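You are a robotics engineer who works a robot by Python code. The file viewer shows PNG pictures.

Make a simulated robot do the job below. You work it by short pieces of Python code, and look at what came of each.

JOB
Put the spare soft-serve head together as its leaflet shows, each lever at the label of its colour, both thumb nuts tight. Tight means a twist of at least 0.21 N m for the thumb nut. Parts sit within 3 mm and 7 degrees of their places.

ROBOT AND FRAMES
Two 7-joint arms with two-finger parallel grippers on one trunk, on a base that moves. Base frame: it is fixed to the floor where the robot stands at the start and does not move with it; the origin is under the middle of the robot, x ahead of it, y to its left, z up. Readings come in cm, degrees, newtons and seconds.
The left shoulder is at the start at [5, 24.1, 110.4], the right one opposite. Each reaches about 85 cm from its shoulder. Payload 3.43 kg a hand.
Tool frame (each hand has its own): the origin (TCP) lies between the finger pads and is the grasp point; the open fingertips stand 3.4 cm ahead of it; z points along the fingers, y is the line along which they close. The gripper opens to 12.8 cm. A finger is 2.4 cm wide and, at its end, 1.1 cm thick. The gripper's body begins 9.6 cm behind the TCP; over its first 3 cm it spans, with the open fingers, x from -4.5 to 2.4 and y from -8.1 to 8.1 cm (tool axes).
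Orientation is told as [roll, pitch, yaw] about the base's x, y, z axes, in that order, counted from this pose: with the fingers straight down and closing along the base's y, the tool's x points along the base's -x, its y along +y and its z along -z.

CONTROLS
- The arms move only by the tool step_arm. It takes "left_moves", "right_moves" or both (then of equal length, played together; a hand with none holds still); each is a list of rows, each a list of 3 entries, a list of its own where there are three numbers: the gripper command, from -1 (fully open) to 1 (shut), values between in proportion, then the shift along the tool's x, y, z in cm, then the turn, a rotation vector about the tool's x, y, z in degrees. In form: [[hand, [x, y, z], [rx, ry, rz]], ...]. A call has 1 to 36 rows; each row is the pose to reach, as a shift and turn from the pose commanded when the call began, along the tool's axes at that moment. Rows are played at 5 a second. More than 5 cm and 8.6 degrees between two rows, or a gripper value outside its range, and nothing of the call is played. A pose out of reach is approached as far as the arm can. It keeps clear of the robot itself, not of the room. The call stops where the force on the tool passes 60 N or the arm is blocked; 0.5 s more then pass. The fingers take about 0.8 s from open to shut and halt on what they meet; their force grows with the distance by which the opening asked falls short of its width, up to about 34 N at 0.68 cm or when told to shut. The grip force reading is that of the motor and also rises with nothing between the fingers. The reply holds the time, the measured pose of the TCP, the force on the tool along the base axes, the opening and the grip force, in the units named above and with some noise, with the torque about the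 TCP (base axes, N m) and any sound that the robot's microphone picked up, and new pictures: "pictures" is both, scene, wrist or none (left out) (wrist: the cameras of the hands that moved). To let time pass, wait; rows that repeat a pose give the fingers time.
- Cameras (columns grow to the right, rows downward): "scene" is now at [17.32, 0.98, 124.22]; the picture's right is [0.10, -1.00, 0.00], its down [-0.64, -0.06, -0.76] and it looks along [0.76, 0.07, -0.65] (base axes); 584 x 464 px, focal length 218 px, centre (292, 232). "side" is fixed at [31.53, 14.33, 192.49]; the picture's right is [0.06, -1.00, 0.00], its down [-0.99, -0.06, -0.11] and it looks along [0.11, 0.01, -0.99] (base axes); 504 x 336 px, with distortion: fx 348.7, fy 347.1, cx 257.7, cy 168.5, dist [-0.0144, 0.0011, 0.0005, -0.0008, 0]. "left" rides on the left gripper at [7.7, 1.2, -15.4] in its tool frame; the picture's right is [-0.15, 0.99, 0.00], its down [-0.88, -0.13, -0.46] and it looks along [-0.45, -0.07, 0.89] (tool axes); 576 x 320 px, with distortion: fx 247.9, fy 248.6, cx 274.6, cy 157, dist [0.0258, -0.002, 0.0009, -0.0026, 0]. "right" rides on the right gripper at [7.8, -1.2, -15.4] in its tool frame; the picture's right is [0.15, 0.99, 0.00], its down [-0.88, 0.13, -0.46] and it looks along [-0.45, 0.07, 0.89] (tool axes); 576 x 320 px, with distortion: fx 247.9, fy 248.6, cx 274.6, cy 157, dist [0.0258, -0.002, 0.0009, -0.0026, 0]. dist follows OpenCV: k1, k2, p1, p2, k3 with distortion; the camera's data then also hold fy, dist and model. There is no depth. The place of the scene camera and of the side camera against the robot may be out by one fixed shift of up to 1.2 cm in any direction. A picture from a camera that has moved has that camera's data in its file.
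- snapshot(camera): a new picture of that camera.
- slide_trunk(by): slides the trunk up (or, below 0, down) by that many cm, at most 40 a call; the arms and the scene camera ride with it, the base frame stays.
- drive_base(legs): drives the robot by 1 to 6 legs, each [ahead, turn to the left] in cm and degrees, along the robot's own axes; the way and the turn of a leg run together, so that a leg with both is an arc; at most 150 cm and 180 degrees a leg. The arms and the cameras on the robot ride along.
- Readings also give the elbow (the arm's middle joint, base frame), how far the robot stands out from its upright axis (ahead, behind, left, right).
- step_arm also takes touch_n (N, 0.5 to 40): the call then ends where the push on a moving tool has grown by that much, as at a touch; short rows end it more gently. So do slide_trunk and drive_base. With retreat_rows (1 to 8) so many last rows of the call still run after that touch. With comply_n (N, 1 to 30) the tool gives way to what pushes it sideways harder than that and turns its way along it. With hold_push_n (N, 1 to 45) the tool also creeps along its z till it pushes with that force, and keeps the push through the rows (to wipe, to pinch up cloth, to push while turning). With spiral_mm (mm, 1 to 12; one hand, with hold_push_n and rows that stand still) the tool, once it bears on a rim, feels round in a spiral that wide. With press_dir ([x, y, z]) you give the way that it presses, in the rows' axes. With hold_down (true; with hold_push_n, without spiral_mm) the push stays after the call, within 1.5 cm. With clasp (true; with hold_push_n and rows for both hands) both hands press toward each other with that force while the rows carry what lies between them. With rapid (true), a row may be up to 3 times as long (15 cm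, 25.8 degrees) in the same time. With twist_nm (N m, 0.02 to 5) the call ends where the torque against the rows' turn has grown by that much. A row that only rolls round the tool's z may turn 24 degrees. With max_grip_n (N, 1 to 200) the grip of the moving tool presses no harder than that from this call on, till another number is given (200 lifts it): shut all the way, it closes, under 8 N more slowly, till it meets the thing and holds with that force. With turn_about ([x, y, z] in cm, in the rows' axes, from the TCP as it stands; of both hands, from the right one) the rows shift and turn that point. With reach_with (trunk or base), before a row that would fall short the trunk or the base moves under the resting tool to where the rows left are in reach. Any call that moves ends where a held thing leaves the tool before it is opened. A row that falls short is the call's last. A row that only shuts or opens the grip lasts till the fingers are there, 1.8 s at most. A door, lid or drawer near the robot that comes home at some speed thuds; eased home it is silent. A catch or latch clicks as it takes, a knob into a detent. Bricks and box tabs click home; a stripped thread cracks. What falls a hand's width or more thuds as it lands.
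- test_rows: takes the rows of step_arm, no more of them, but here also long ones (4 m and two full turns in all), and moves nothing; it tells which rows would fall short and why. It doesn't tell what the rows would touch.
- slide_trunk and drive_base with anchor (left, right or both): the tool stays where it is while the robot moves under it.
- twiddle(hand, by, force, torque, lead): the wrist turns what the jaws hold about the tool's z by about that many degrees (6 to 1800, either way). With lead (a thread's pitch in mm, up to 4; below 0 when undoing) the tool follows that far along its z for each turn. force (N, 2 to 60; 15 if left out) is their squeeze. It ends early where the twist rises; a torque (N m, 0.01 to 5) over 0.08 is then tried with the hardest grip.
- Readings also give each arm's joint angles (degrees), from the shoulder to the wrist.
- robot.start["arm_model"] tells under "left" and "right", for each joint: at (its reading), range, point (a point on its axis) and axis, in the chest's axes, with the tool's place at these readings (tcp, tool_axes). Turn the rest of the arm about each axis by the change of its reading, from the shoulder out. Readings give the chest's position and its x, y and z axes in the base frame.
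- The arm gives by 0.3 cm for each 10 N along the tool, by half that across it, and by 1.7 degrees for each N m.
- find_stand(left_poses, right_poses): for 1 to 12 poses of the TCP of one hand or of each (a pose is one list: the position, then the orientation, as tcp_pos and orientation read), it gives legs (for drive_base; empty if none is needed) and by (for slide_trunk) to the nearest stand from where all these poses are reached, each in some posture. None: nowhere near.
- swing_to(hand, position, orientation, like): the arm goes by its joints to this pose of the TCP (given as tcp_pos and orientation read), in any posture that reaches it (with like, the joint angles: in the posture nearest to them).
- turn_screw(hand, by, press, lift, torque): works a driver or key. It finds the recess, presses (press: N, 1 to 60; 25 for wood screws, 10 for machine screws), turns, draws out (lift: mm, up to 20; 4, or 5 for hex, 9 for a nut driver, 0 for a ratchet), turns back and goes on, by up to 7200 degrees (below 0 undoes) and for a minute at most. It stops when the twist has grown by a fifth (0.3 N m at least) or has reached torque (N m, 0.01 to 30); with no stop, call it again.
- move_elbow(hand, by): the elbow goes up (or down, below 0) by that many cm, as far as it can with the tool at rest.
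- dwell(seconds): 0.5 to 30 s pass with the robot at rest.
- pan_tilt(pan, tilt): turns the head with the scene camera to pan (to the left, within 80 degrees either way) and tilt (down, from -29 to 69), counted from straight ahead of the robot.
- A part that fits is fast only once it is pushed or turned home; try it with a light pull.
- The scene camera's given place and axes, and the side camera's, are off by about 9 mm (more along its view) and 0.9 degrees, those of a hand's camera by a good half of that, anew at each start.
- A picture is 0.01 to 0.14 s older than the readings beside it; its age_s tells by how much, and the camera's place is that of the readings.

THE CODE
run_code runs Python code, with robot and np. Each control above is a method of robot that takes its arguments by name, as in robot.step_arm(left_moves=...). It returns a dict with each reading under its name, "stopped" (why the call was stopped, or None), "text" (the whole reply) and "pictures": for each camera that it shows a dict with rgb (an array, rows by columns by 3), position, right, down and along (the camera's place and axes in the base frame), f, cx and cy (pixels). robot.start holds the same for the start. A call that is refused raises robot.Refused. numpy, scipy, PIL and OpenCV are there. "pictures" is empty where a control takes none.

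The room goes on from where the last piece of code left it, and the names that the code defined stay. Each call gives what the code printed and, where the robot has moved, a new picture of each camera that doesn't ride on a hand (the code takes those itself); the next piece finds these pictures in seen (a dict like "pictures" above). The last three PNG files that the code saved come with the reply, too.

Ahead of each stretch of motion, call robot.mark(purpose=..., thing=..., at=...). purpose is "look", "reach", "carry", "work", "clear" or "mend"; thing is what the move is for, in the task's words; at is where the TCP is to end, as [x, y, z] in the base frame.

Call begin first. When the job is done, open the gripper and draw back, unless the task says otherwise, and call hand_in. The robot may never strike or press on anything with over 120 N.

Request:
begin()

```text
The code runs in /workdir/runs/start0.
clock: 0.0
left_tcp_pos: [33.87, 15.83, 118.23]
left_orientation: [-0.1, 0.0, 0.1]
left_ft_force: [-0.1, 0.1, 0.9]
left_torque: [0.01, 0.02, -0.02]
left_opening: 12.82
left_grip_force: 0.1
left_joint angles: [131.4, 36.0, -81.7, 96.8, 130.7, -115.2, 72.9]
left_elbow: [24.48, 40.61, 127.87]
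right_tcp_pos: [34.1, -15.01, 111.69]
right_orientation: [0.1, -0.1, 0.0]
right_ft_force: [0.3, -1.1, 0.0]
right_torque: [-0.02, -0.01, 0.03]
right_opening: 12.78
right_grip_force: 0.2
right_joint angles: [114.1, 36.9, -69.6, 107.4, -58.3, 115.2, -98.6]
right_elbow: [28.33, -41.25, 121.63]
trunk travel left (down, up): [-27.5, 12.6]
robot x, y, heading: [0.46, -0.06, 0.1]
stands out: [38.6, 28.0, 47.2, 47.9]
chest position: [0.02, 0.1, 110.42]
chest axes: [[1.0, 0.0, 0.0], [0.0, 1.0, 0.0], [0.0, 0.0, 1.0]]
head pan, tilt: [5.5, 40.4]
at 0 s; pictures: scene, side
```

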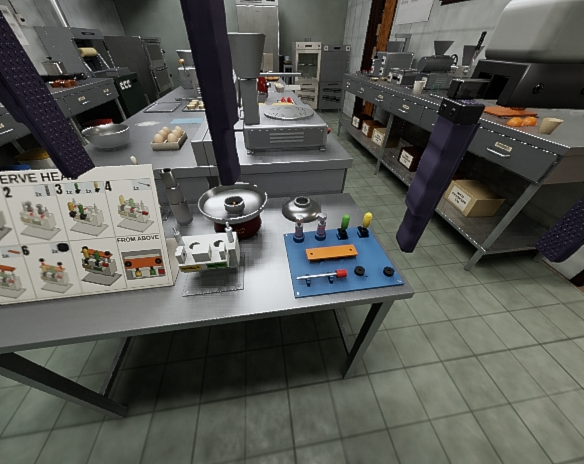

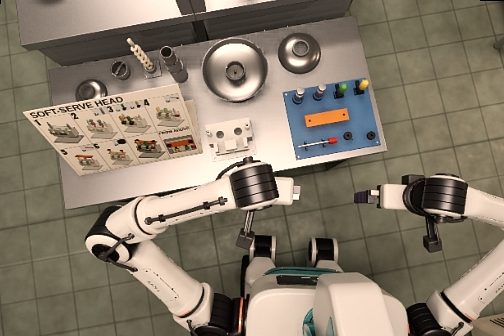

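```python
from PIL import Image
import cv2, json
print(robot.start.keys())
for k,v in robot.start.items():
    if k not in('pictures',): print(k, v if k!='text' else '')
P=robot.start['pictures']
for k,v in P.items():
    print(k,{a:b for a,b in v.items() if a!='rgb'})
def save(rgb,name,box=None,s=3):
    im=Image.fromarray(rgb)
    if box: im=im.crop(box)
    im=im.resize((int(im.width*s),int(im.height*s)),Image.BICUBIC)
    im.save(name)
save(P['scene']['rgb'],'a.png',(0,150,200,310),6)
save(P['side']['rgb'],'b.png',(10,60,230,190),6)
save(P['scene']['rgb'],'c.png',(160,180,420,310),5)
```

```text
dict_keys(['stopped', 'text', 'clock', 'left_tcp_pos', 'left_orientation', 'left_ft_force', 'left_torque', 'left_opening', 'left_grip_force', 'left_joint angles', 'left_elbow', 'right_tcp_pos', 'right_orientation', 'right_ft_force', 'right_torque', 'right_opening', 'right_grip_force', 'right_joint angles', 'right_elbow', 'trunk travel left (down, up)', 'robot x, y, heading', 'stands out', 'chest position', 'chest axes', 'head pan, tilt', 'pictures', 'arm_model'])
stopped None
text 
clock 0.0
left_tcp_pos [33.87, 15.83, 118.23]
left_orientation [-0.1, 0.0, 0.1]
left_ft_force [-0.1, 0.1, 0.9]
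left_torque [0.01, 0.02, -0.02]
left_opening 12.82
left_grip_force 0.1
left_joint angles [131.4, 36.0, -81.7, 96.8, 130.7, -115.2, 72.9]
left_elbow [24.48, 40.61, 127.87]
right_tcp_pos [34.1, -15.01, 111.69]
right_orientation [0.1, -0.1, 0.0]
right_ft_force [0.3, -1.1, 0.0]
right_torque [-0.02, -0.01, 0.03]
right_opening 12.78
right_grip_force 0.2
right_joint angles [114.1, 36.9, -69.6, 107.4, -58.3, 115.2, -98.6]
right_elbow [28.33, -41.25, 121.63]
trunk travel left (down, up) [-27.5, 12.6]
robot x, y, heading [0.46, -0.06, 0.1]
stands out [38.6, 28.0, 47.2, 47.9]
chest position [0.02, 0.1, 110.42]
chest axes [[1.0, 0.0, 0.0], [0.0, 1.0, 0.0], [0.0, 0.0, 1.0]]
head pan, tilt [5.5, 40.4]
arm_model {'left': {'at': [131.36, 35.98, -81.67, 96.77, 130.65, -115.17, 72.92], 'range': [[-66.0, 170.0], [-23.0, 147.0], [-147.0, 147.0], [2.0, 144.0], [-164.0, 164.0], [-115.0, 115.0], [-172.0, 172.0]], 'point': [[5.0, 17.67, 0.0], [5.0, 24.11, 0.0], [10.65, 29.58, 4.97], [24.51, 40.73, 17.56], [28.36, 33.41, 22.83], [33.8, 15.78, 31.53], [33.8, 15.77, 26.03]], 'axis': [[0.0, -1.0, 0.0], [-0.6607, 0.0, 0.7506], [-0.6074, -0.5875, -0.5347], [0.7177, -0.1172, -0.6865], [-0.2667, 0.8643, -0.4264], [-0.9556, -0.2947, 0.0004], [0.0, 0.0013, 1.0]], 'slides': [False, False, False, False, False, False, False], 'tcp': [33.8, 15.74, 7.93], 'tool_axes': [[-1.0, -0.0009, 0.0], [-0.0009, 1.0, -0.0013], [0.0, -0.0013, -1.0]]}, 'right': {'at': [114.09, 36.9, -69.59, 107.41, -58.31, 115.16, -98.64], 'range': [[-66.0, 170.0], [-23.0, 147.0], [-147.0, 147.0], [2.0, 144.0], [-164.0, 164.0], [-115.0, 115.0], [-172.0, 172.0]], 'point': [[5.0, -17.68, 0.0], [5.0, -24.12, 0.0], [11.79, -29.7, 3.04], [28.37, -41.23, 11.21], [31.3, -33.34, 16.25], [34.07, -15.08, 24.92], [34.07, -15.08, 19.42]], 'axis': [[0.0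, -1.0, 0.0], [0.4081, 0.0, -0.9129], [0.7301, -0.6004, 0.3264], [-0.5737, -0.2789, 0.7701], [0.1359, 0.8948, 0.4253], [-0.9887, 0.1502, 0.0], [0.0, 0.0001, -1.0]], 'slides': [False, False, False, False, False, False, False], 'tcp': [34.07, -15.08, 1.32], 'tool_axes': [[-1.0, -0.0001, 0.0], [-0.0001, 1.0, 0.0001], [0.0, 0.0001, -1.0]]}}
scene {'position': array([ 17.32,   0.98, 124.22]), 'right': array([ 0.0952, -0.9955,  0.    ]), 'down': array([-0.6446, -0.0617, -0.7621]), 'along': array([ 0.7586,  0.0726, -0.6475]), 'f': 218.5, 'cx': 292.0, 'cy': 232.0, 'age_s': 0.031}
right {'position': array([ 26.43, -16.27, 127.09]), 'right': array([-0.147 ,  0.9891,  0.    ]), 'down': array([0.8801, 0.1308, 0.4563]), 'along': array([ 0.4514,  0.0671, -0.8898]), 'f': 247.9, 'cx': 274.6, 'cy': 157.0, 'fy': 248.6, 'dist': array([ 0.0258, -0.002 ,  0.0009, -0.0026,  0.    ]), 'model': 'radial', 'age_s': 0.024}
left {'position': array([ 25.95,  16.89, 133.71]), 'right': array([ 0.1452,  0.9894, -0.0014]), 'down': array([ 0.8805, -0.1286,  0.4563]), 'along': array([ 0.4513, -0.0675, -0.8898]), 'f': 247.9, 'cx': 274.6, 'cy': 157.0, 'fy': 248.6, 'dist': array([ 0.0258, -0.002 ,  0.0009, -0.0026,  0.    ]), 'model': 'radial', 'age_s': 0.051}
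side {'position': array([ 31.53,  14.33, 192.49]), 'right': array([ 0.0615, -0.9981,  0.    ]), 'down': array([-0.9915, -0.0611, -0.1147]), 'along': array([ 0.1145,  0.0071, -0.9934]), 'f': 348.7, 'cx': 257.7, 'cy': 168.5, 'fy': 347.1, 'dist': array([-0.0144,  0.0011,  0.0005, -0.0008,  0.    ]), 'model': 'radial', 'age_s': 0.059}
at 0 s; pictures: a.png, b.png, c.png
```

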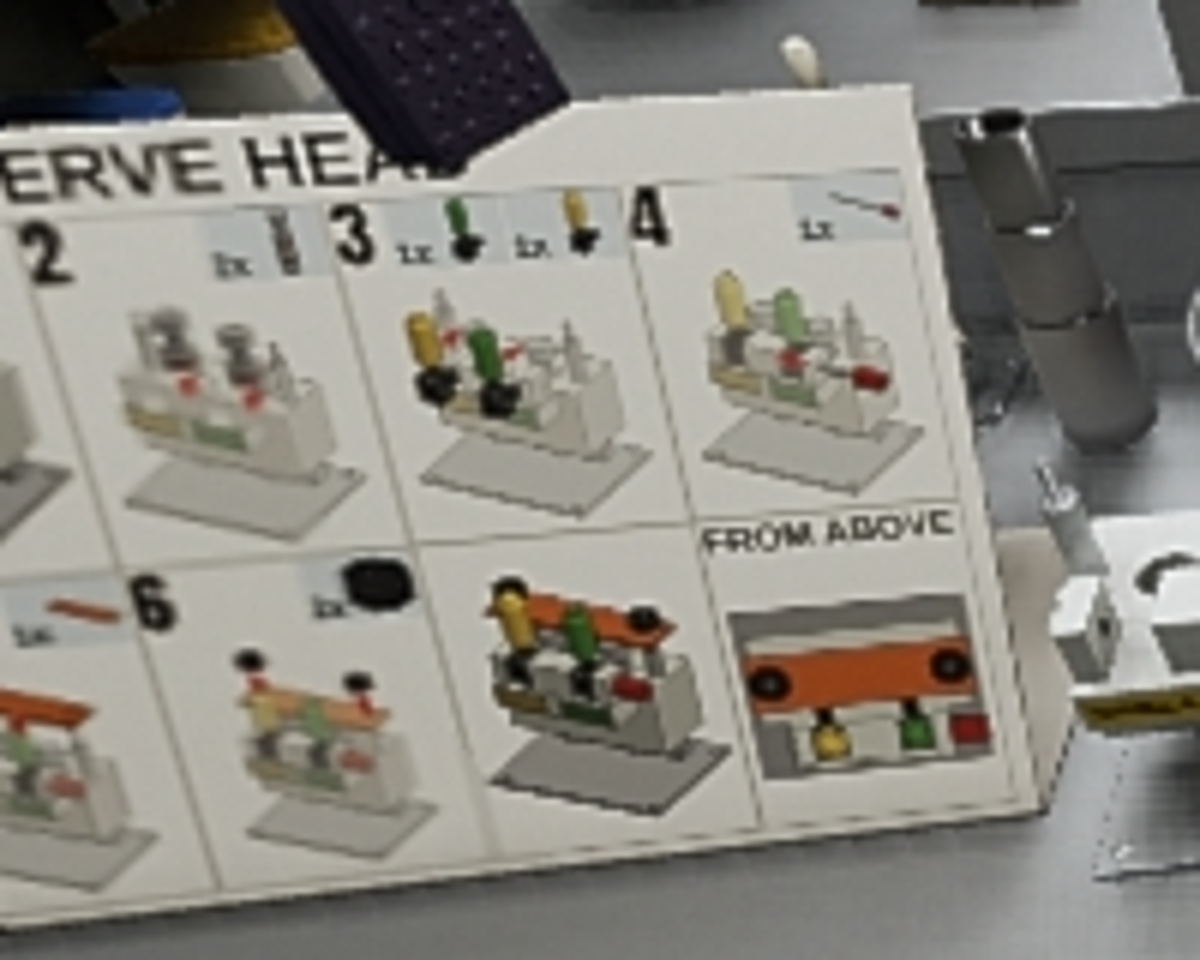

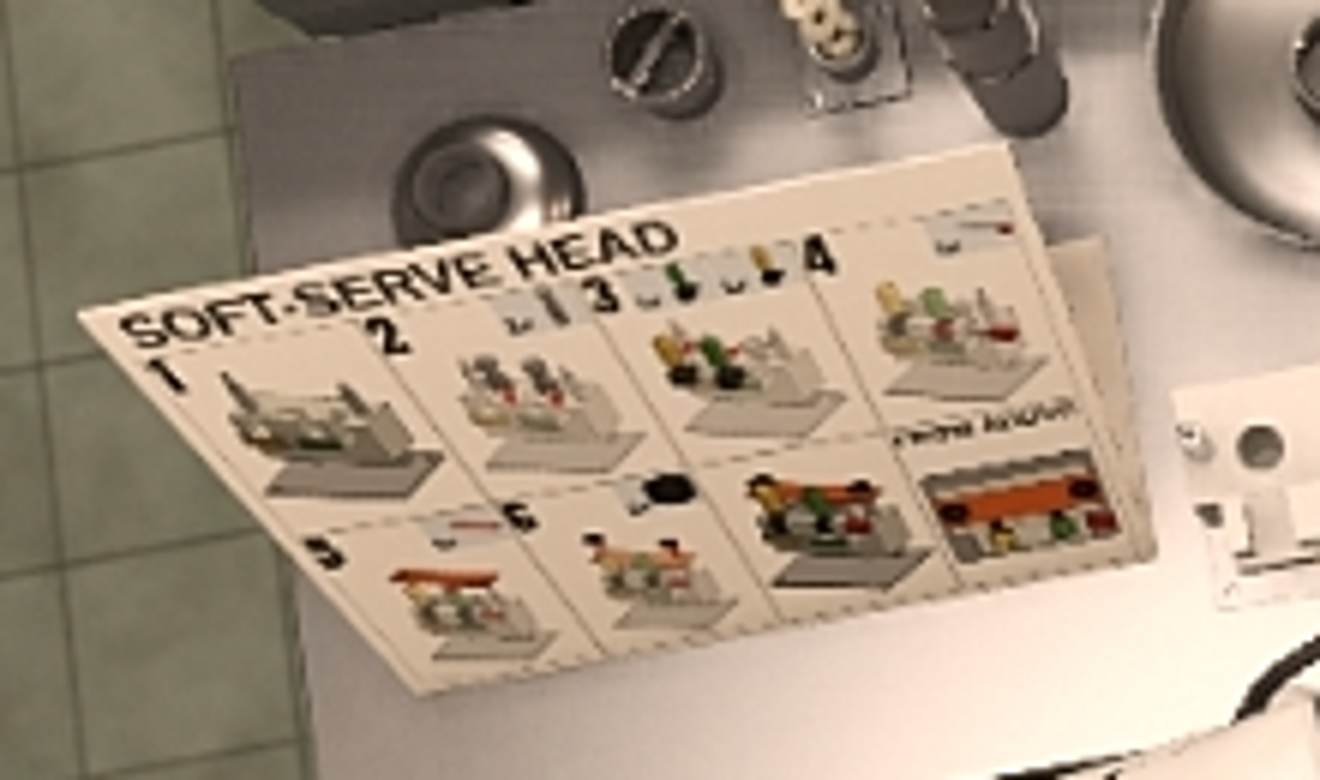

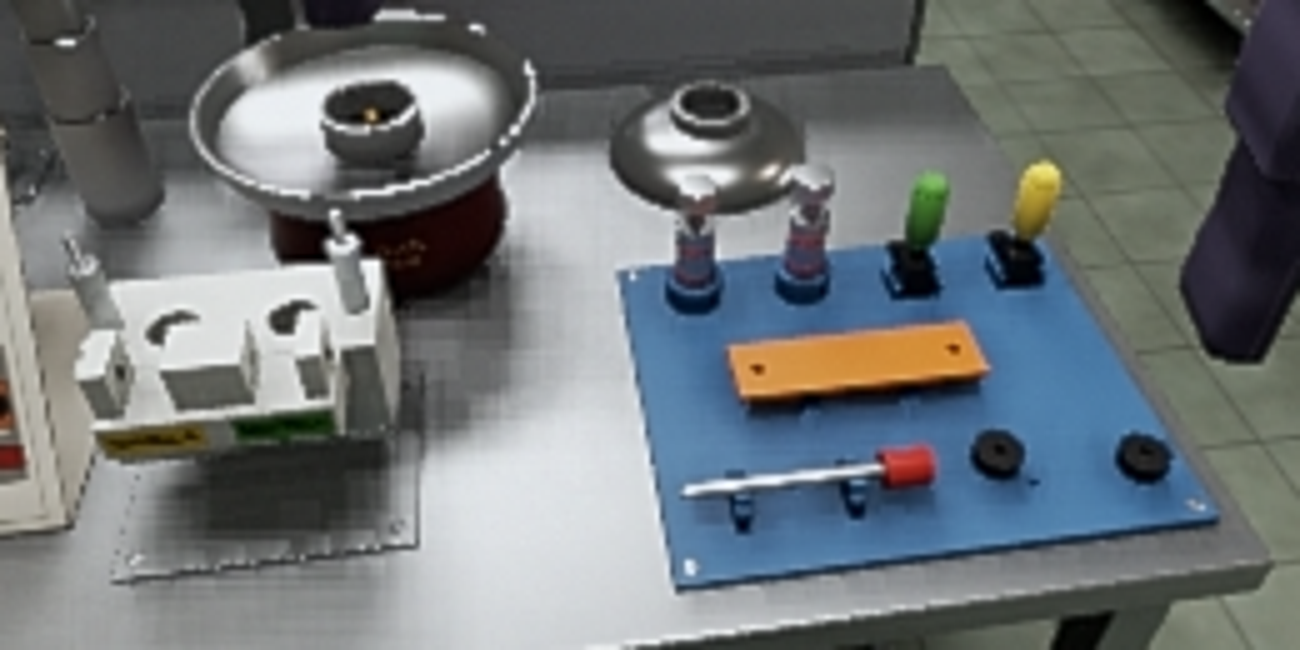

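```python
save(P['left']['rgb'],'a.png',None,2.5)
save(P['right']['rgb'],'b.png',None,2.5)
save(P['side']['rgb'],'c.png',(190,60,400,180),7)
```

```text
at 0 s; pictures: a.png, b.png, c.png
```

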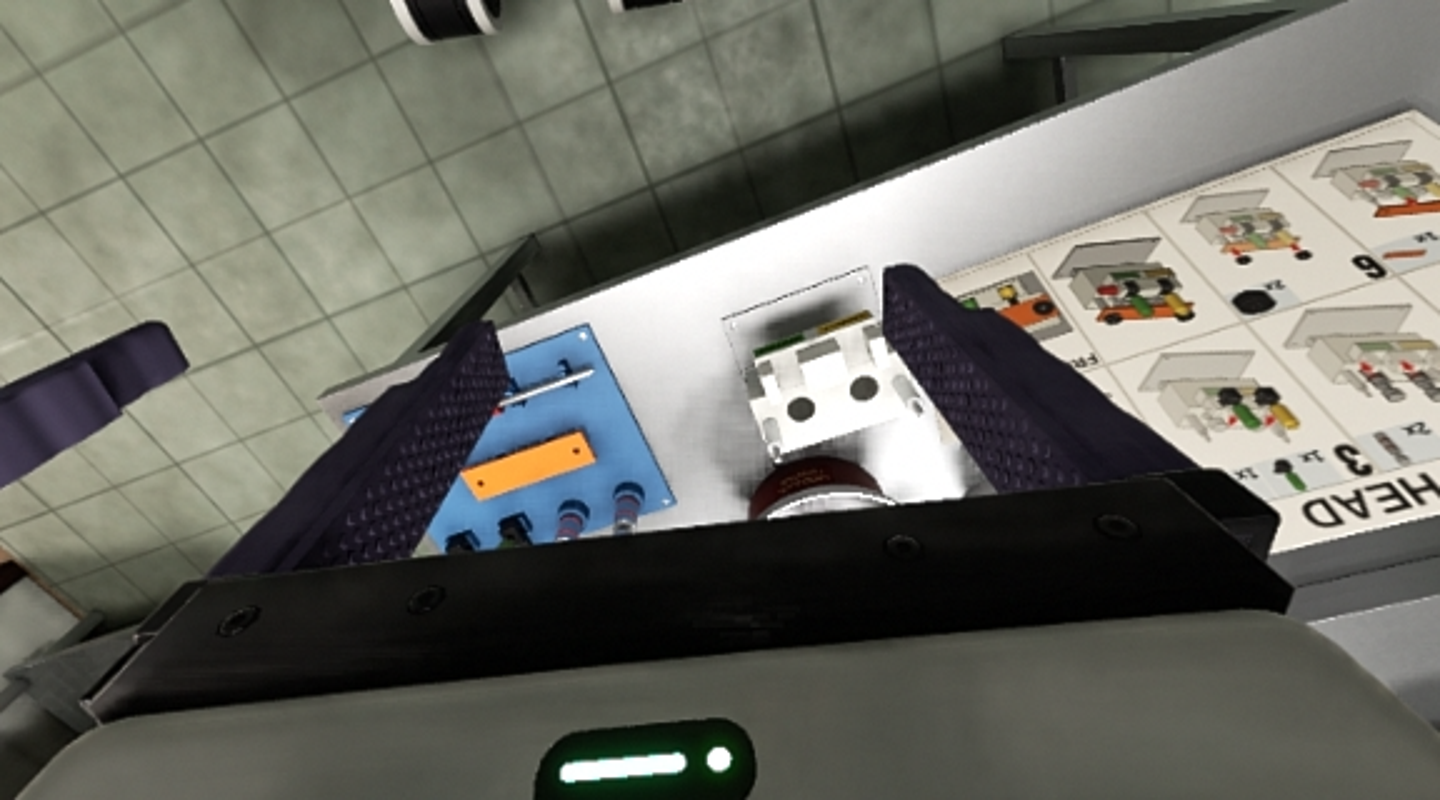

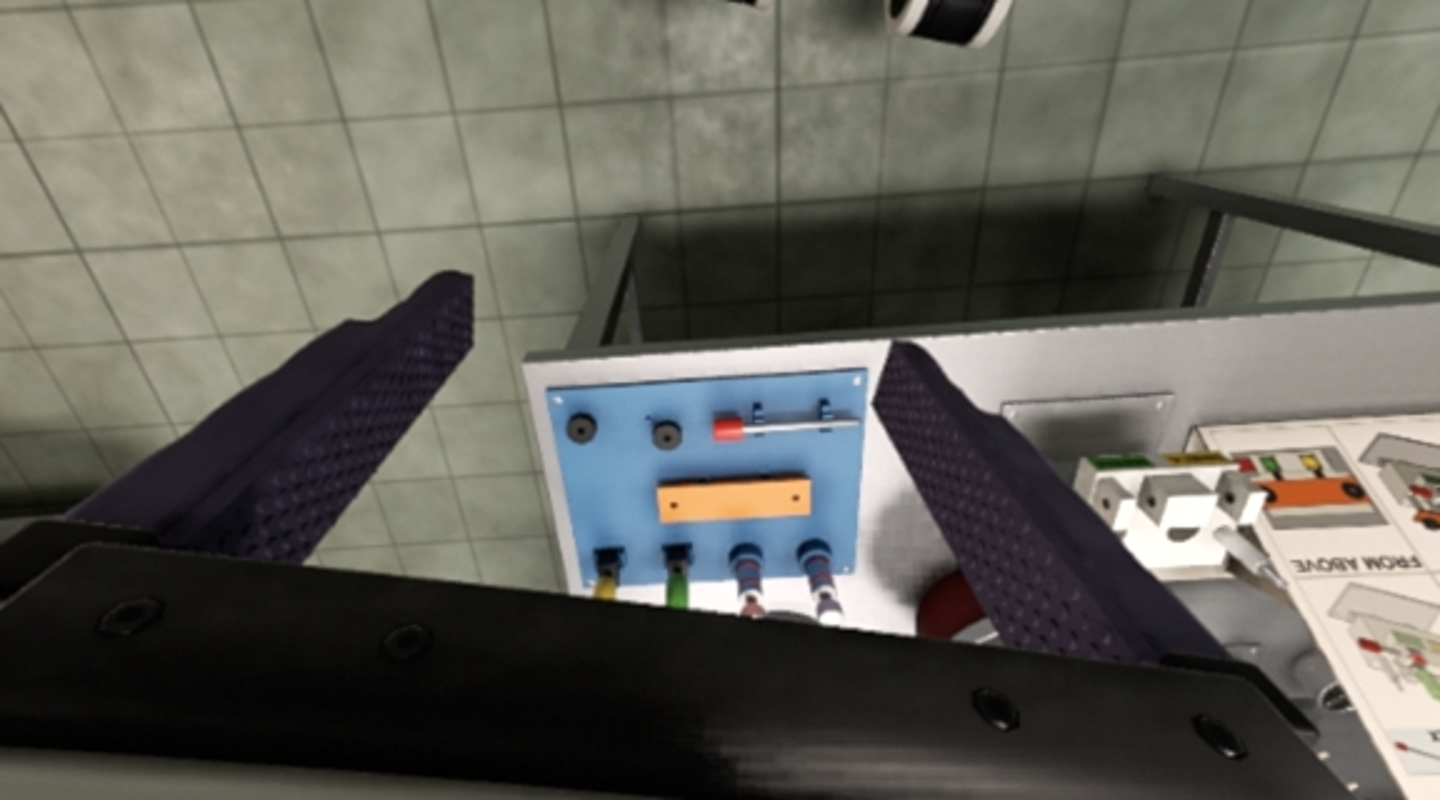

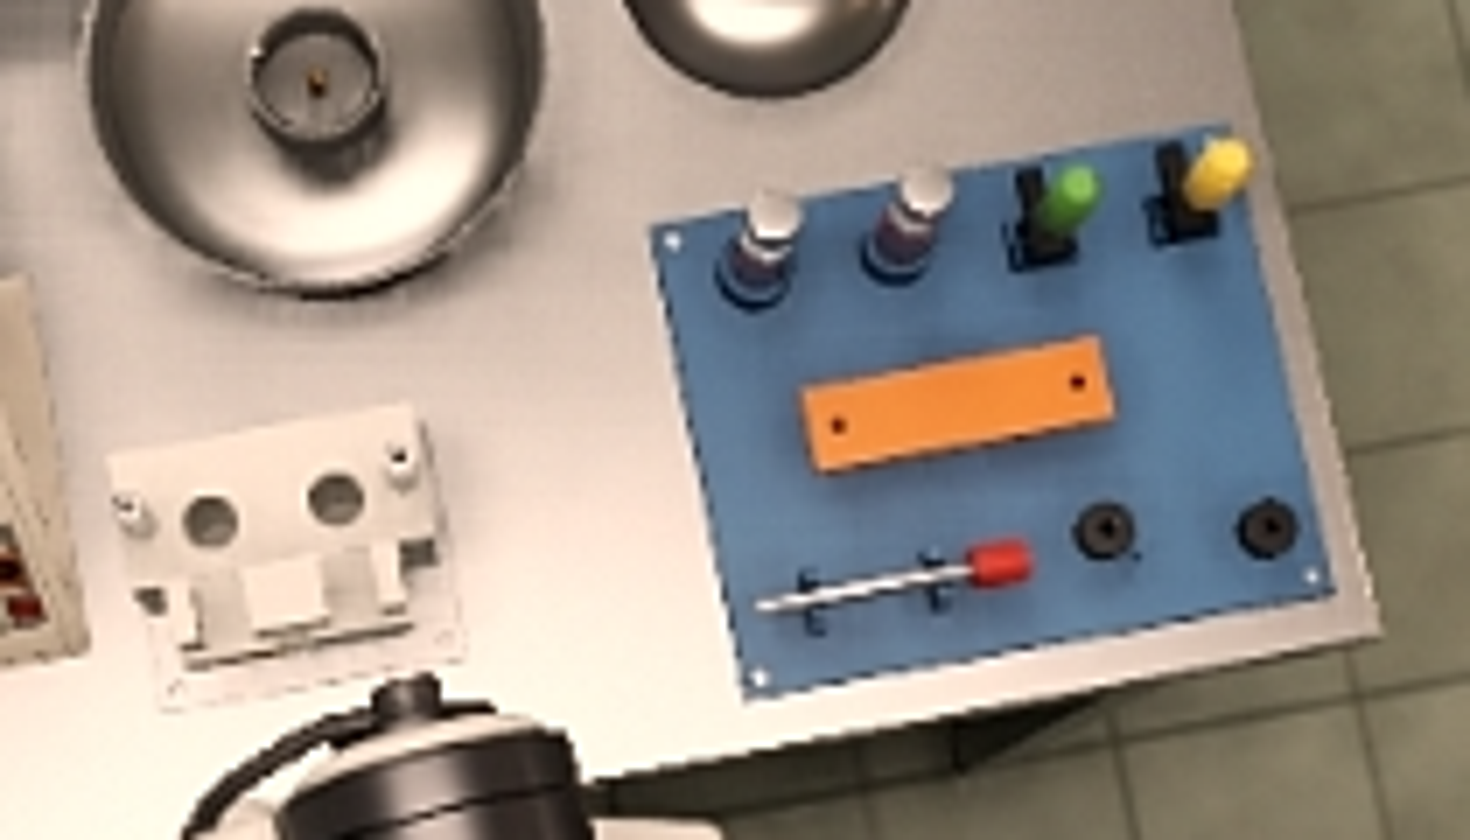

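```python
from PIL import ImageDraw
from scipy.spatial.transform import Rotation as Rot
from scipy.optimize import least_squares
np.set_printoptions(precision=3,suppress=True,linewidth=150)
def Kof(c): return np.array([[c['f'],0,c['cx']],[0,c.get('fy',c['f']),c['cy']],[0,0,1.]])
def Rof(c): return np.array([c['right'],c['down'],c['along']],float)  # base->cam
def ray(c,u,v):
    d=np.array(c.get('dist',np.zeros(5)),float)
    n=cv2.undistortPoints(np.array([[[u,v]]],float),Kof(c),d)[0,0]
    r=Rof(c).T@np.array([n[0],n[1],1.]); return np.array(c['position'],float),r/np.linalg.norm(r)
def proj(c,p):
    p=np.atleast_2d(np.array(p,float)); q=(p-np.array(c['position']))@Rof(c).T
    d=np.array(c.get('dist',np.zeros(5)),float)
    uv=cv2.projectPoints(q.reshape(-1,1,3),np.zeros(3),np.zeros(3),Kof(c),d)[0].reshape(-1,2)
    return uv if len(uv)>1 else uv[0]
def onz(c,u,v,z):
    o,r=ray(c,u,v); return o+r*(z-o[2])/r[2]
def tri(obs):
    A=np.zeros((3,3));b=np.zeros(3);rs=[]
    for c,u,v in obs:
        o,r=ray(c,u,v); M=np.eye(3)-np.outer(r,r); A+=M;b+=M@o; rs.append((o,M))
    p=np.linalg.solve(A,b); return p,[round(float(np.linalg.norm(M@(p-o))),2) for o,M in rs]
def avg(cam,n=8):
    ims=[];c=None
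    for i in range(n):
        c=robot.snapshot(camera=cam)['pictures'][cam]; ims.append(c['rgb'].astype(np.float32))
    c=dict(c); c['rgb']=np.clip(np.mean(ims,0)+.5,0,255).astype(np.uint8); c['n']=n; return c
def zoom(c,name,box,s=8,step=10,pts=None,gamma=1.0,grid=True,rot=False,lines=None):
    rgb=c['rgb'] if isinstance(c,dict) else c
    if gamma!=1: rgb=(255*(rgb/255.)**gamma).astype(np.uint8)
    im=Image.fromarray(rgb).crop(box); im=im.resize((int(im.width*s),int(im.height*s)),Image.BICUBIC)
    d=ImageDraw.Draw(im)
    X=lambda u:(u-box[0]+.5)*s; Y=lambda v:(v-box[1]+.5)*s
    if grid:
        for u in range(int(np.ceil(box[0]/step))*step,box[2],step):
            d.line([(X(u),0),(X(u),8)],fill=(255,0,255)); d.text((X(u)+2,8),str(u),fill=(255,0,255))
            for v in range(int(np.ceil(box[1]/step))*step,box[3],step):
                d.ellipse([X(u)-1,Y(v)-1,X(u)+1,Y(v)+1],fill=(255,0,255))
        for v in range(int(np.ceil(box[1]/step))*step,box[3],step):
            d.line([(0,Y(v)),(8,Y(v))],fill=(255,0,255)); d.text((10,Y(v)-5),str(v),fill=(255,0,255))
    if pts is not None:
        for u,v in np.atleast_2d(pts):
            d.line([(X(u)-5,Y(v)),(X(u)+5,Y(v))],fill=(0,255,0)); d.line([(X(u),Y(v)-5),(X(u),Y(v)+5)],fill=(0,255,0))
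    if lines is not None:
        for L in lines:
            d.line([(X(u),Y(v)) for u,v in L],fill=(0,255,0))
    if rot: im=im.rotate(180)
    im.save(name)
r=robot.snapshot(camera='scene'); print(r.keys(), r.get('clock'))
S0=avg('scene');D0=avg('side');L0=avg('left');R0=avg('right')
print(robot.snapshot(camera='scene')['text'])
zoom(S0,'a.png',(270,200,415,305),10)
zoom(D0,'b.png',(275,70,390,168),12)
zoom(R0,'c.png',(205,135,360,260),9)
```

```text
dict_keys(['stopped', 'text', 'taken', 'pictures']) None
taken
at 0 s; pictures: a.png, b.png, c.png
```

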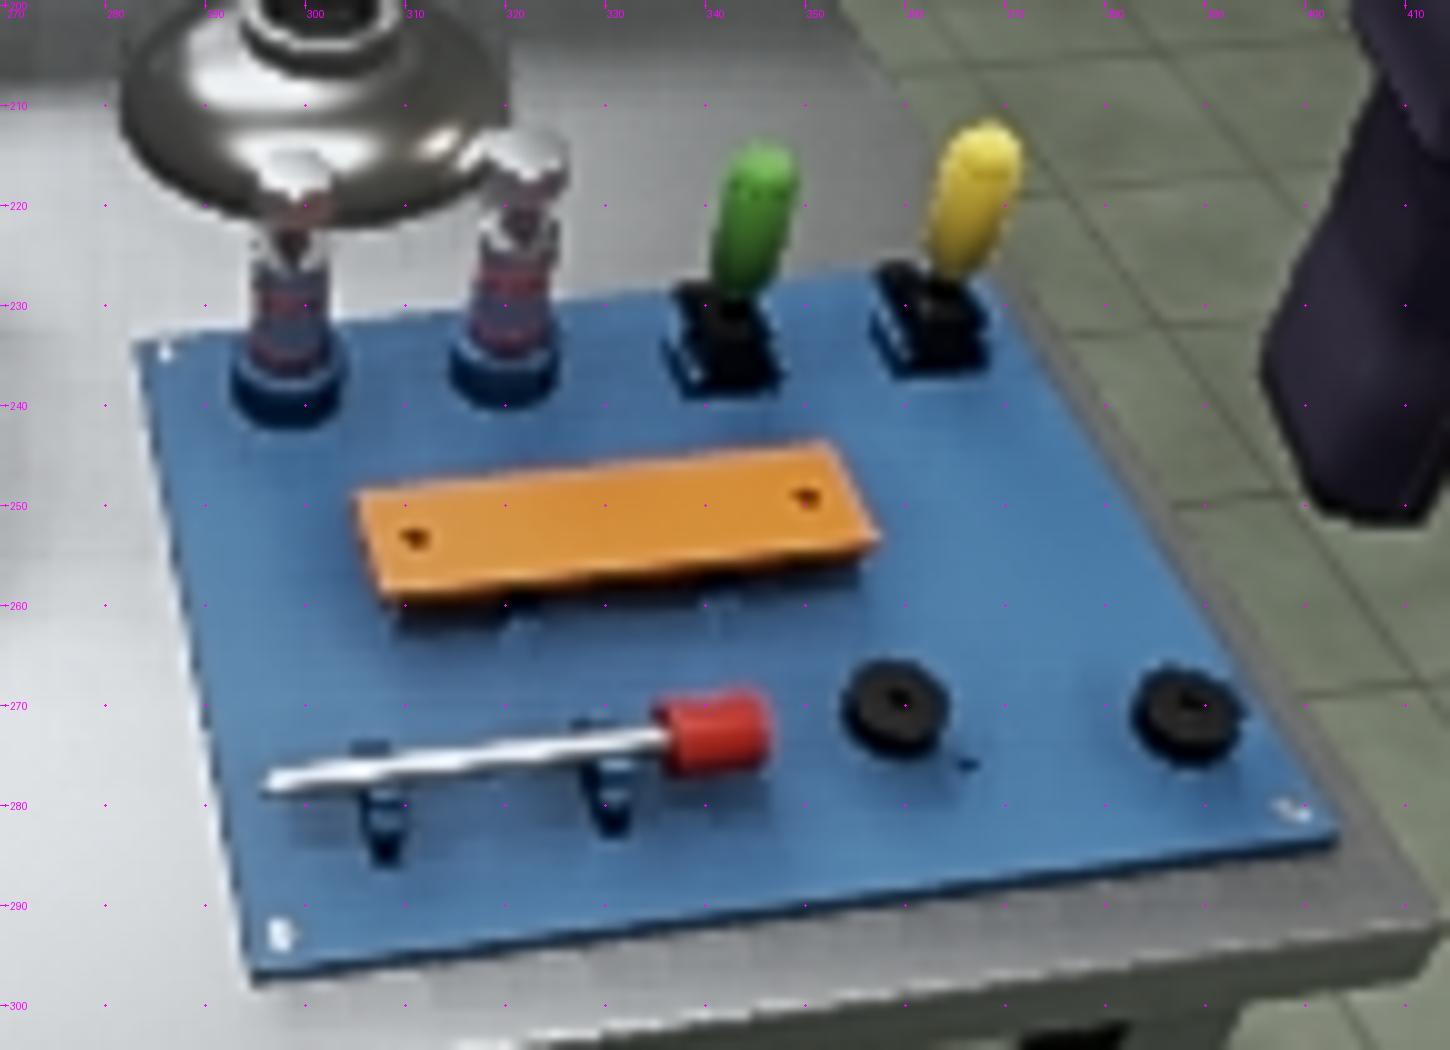

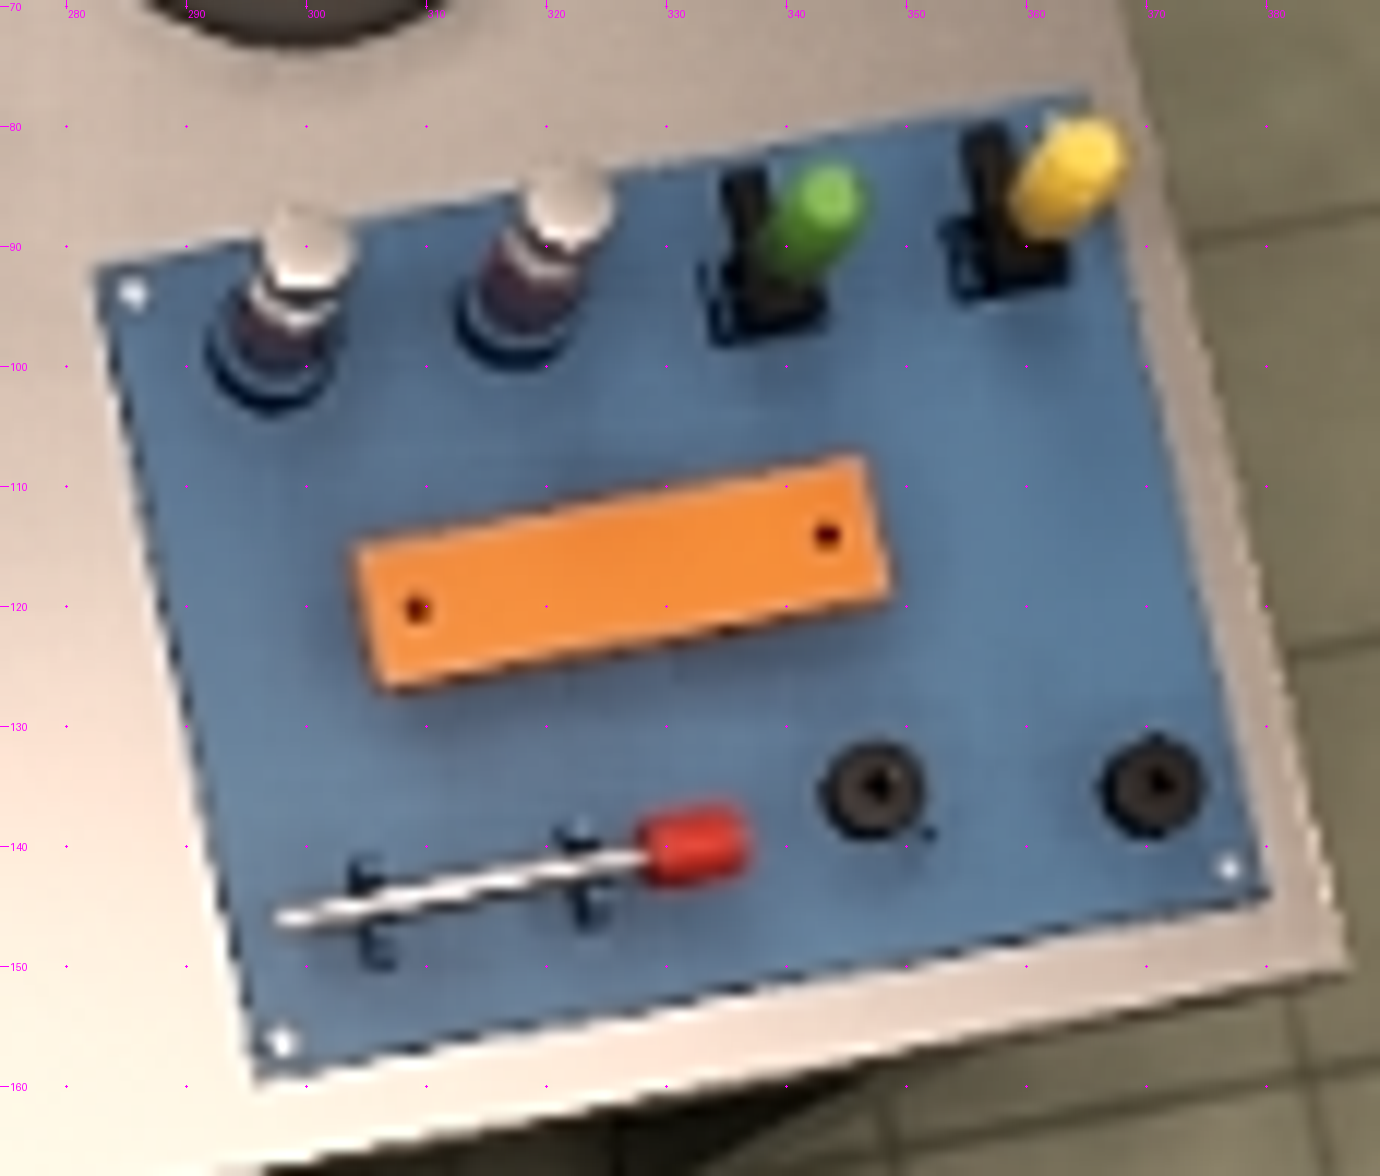

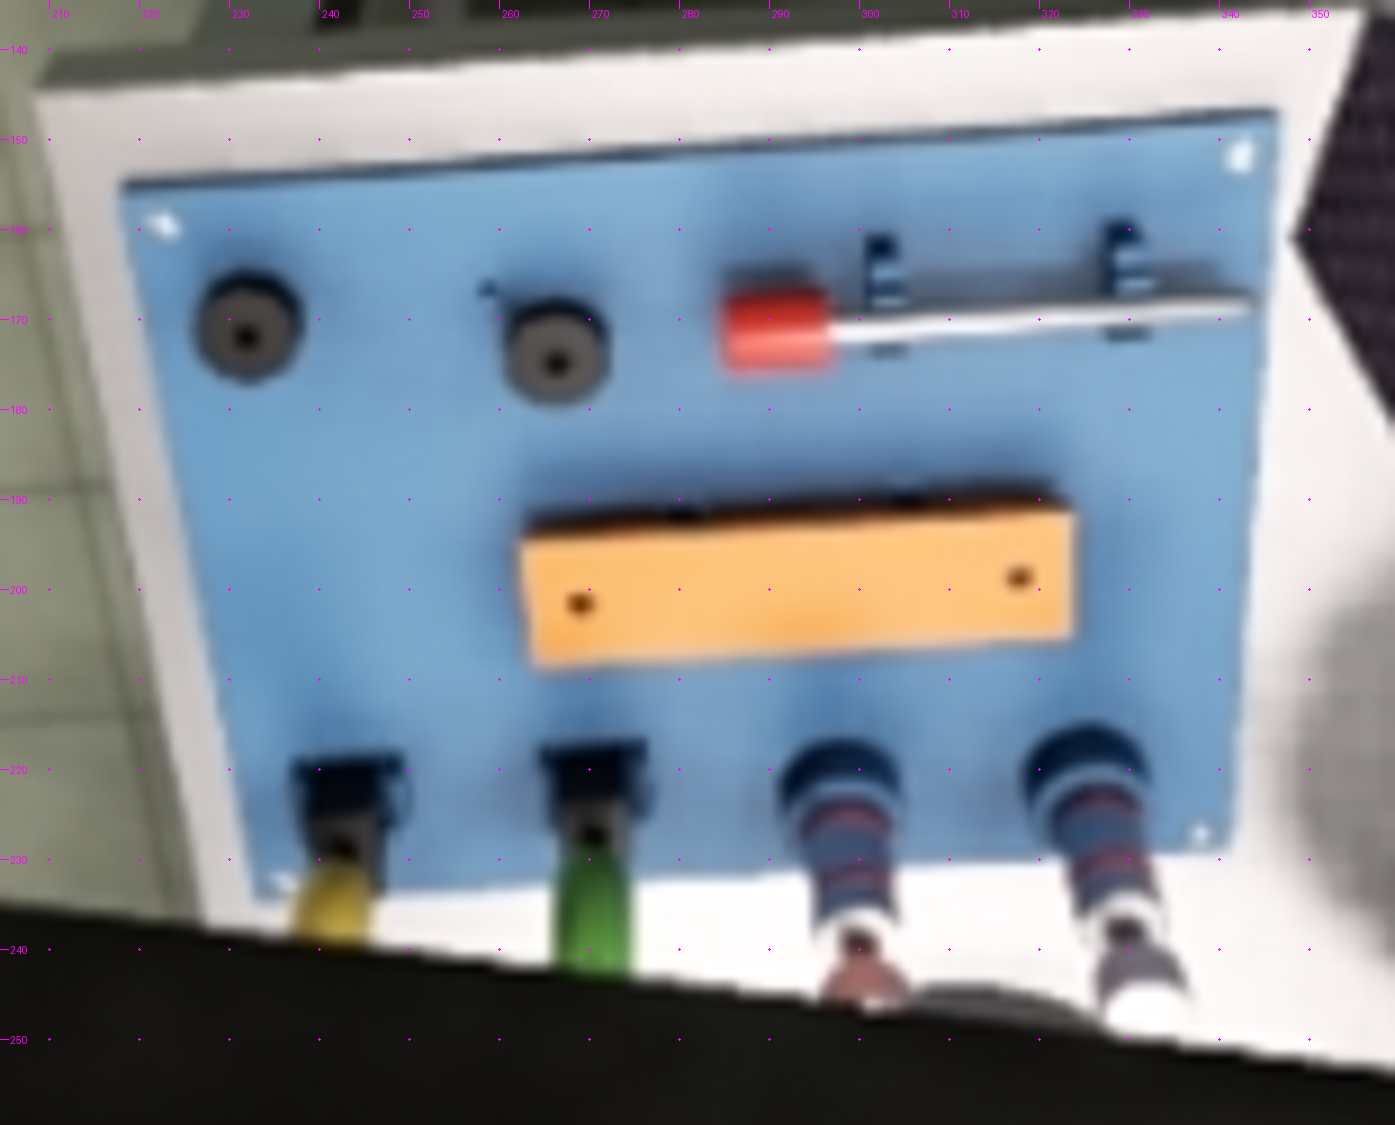

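```python
zoom(S0,'a.png',(165,212,255,302),13,gamma=1.6)
zoom(D0,'b.png',(197,110,267,170),18,gamma=3)
zoom(L0,'c.png',(280,98,380,192),13,gamma=3)
```

```text
at 0 s; pictures: a.png, b.png, c.png
```

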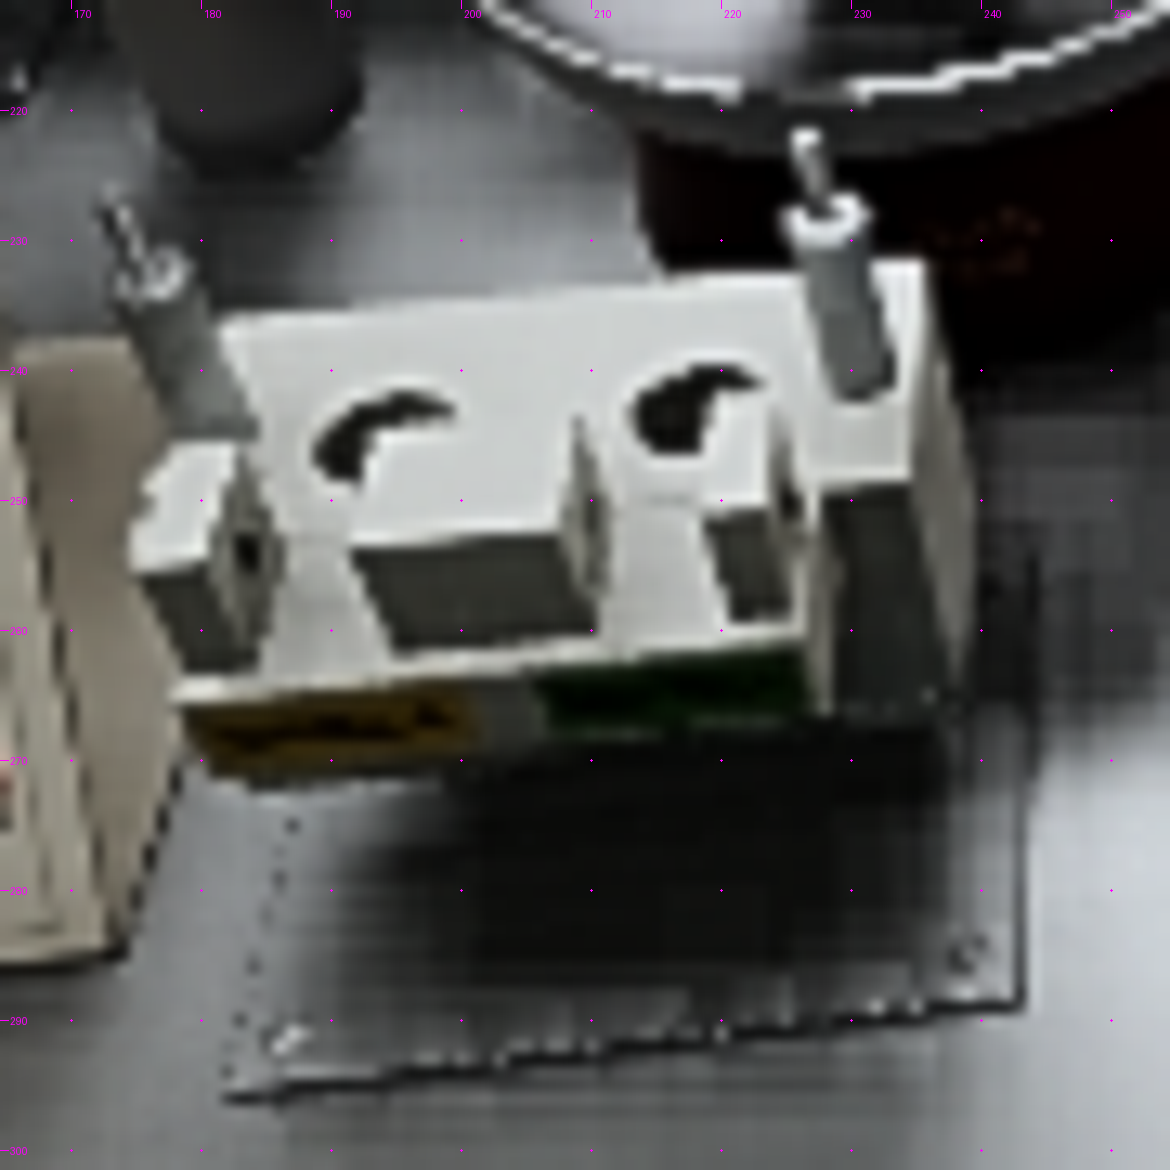

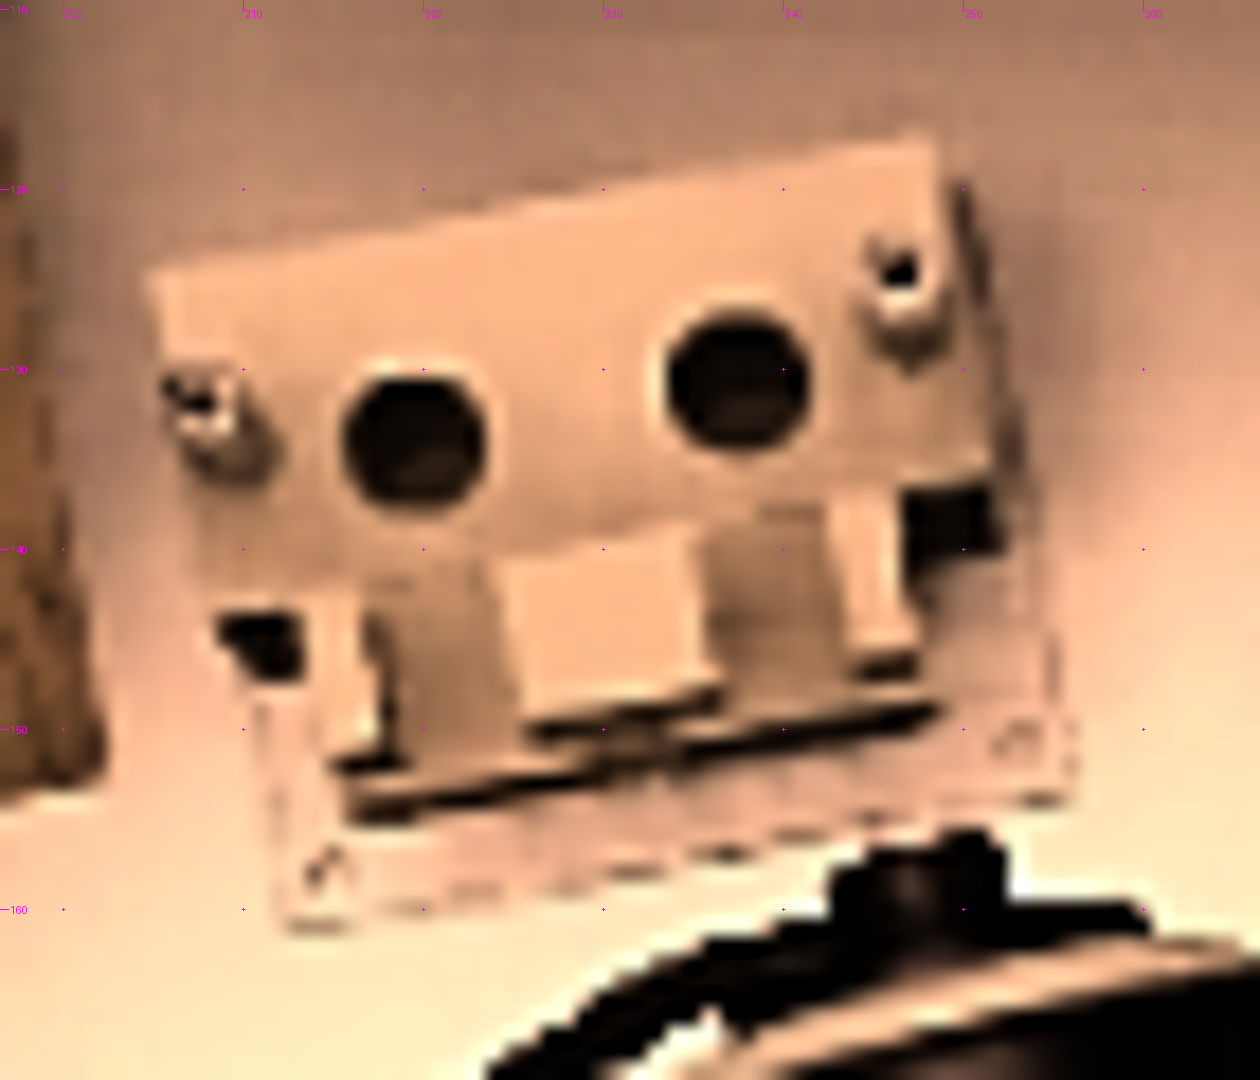

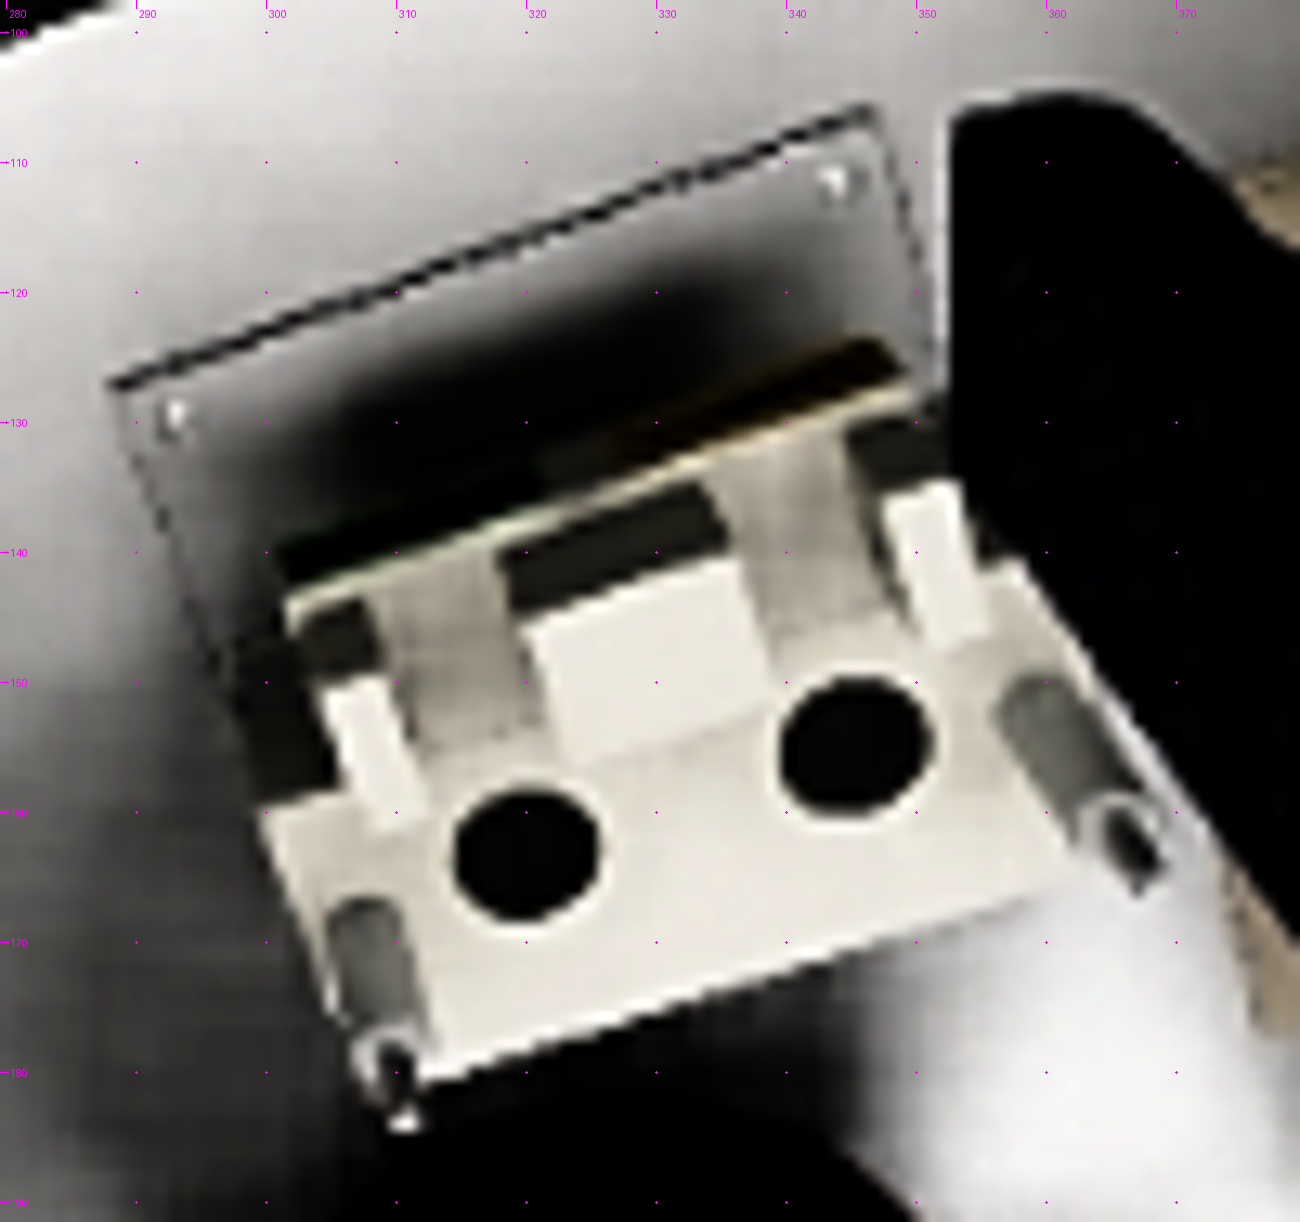

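```python
zoom(R0,'a.png',(392,150,525,245),11,gamma=1.6)
zoom(L0,'b.png',(165,120,280,228),11)
zoom(L0,'c.png',(370,40,576,225),7,grid=False,rot=True)
```

```text
at 0 s; pictures: a.png, b.png, c.png
```

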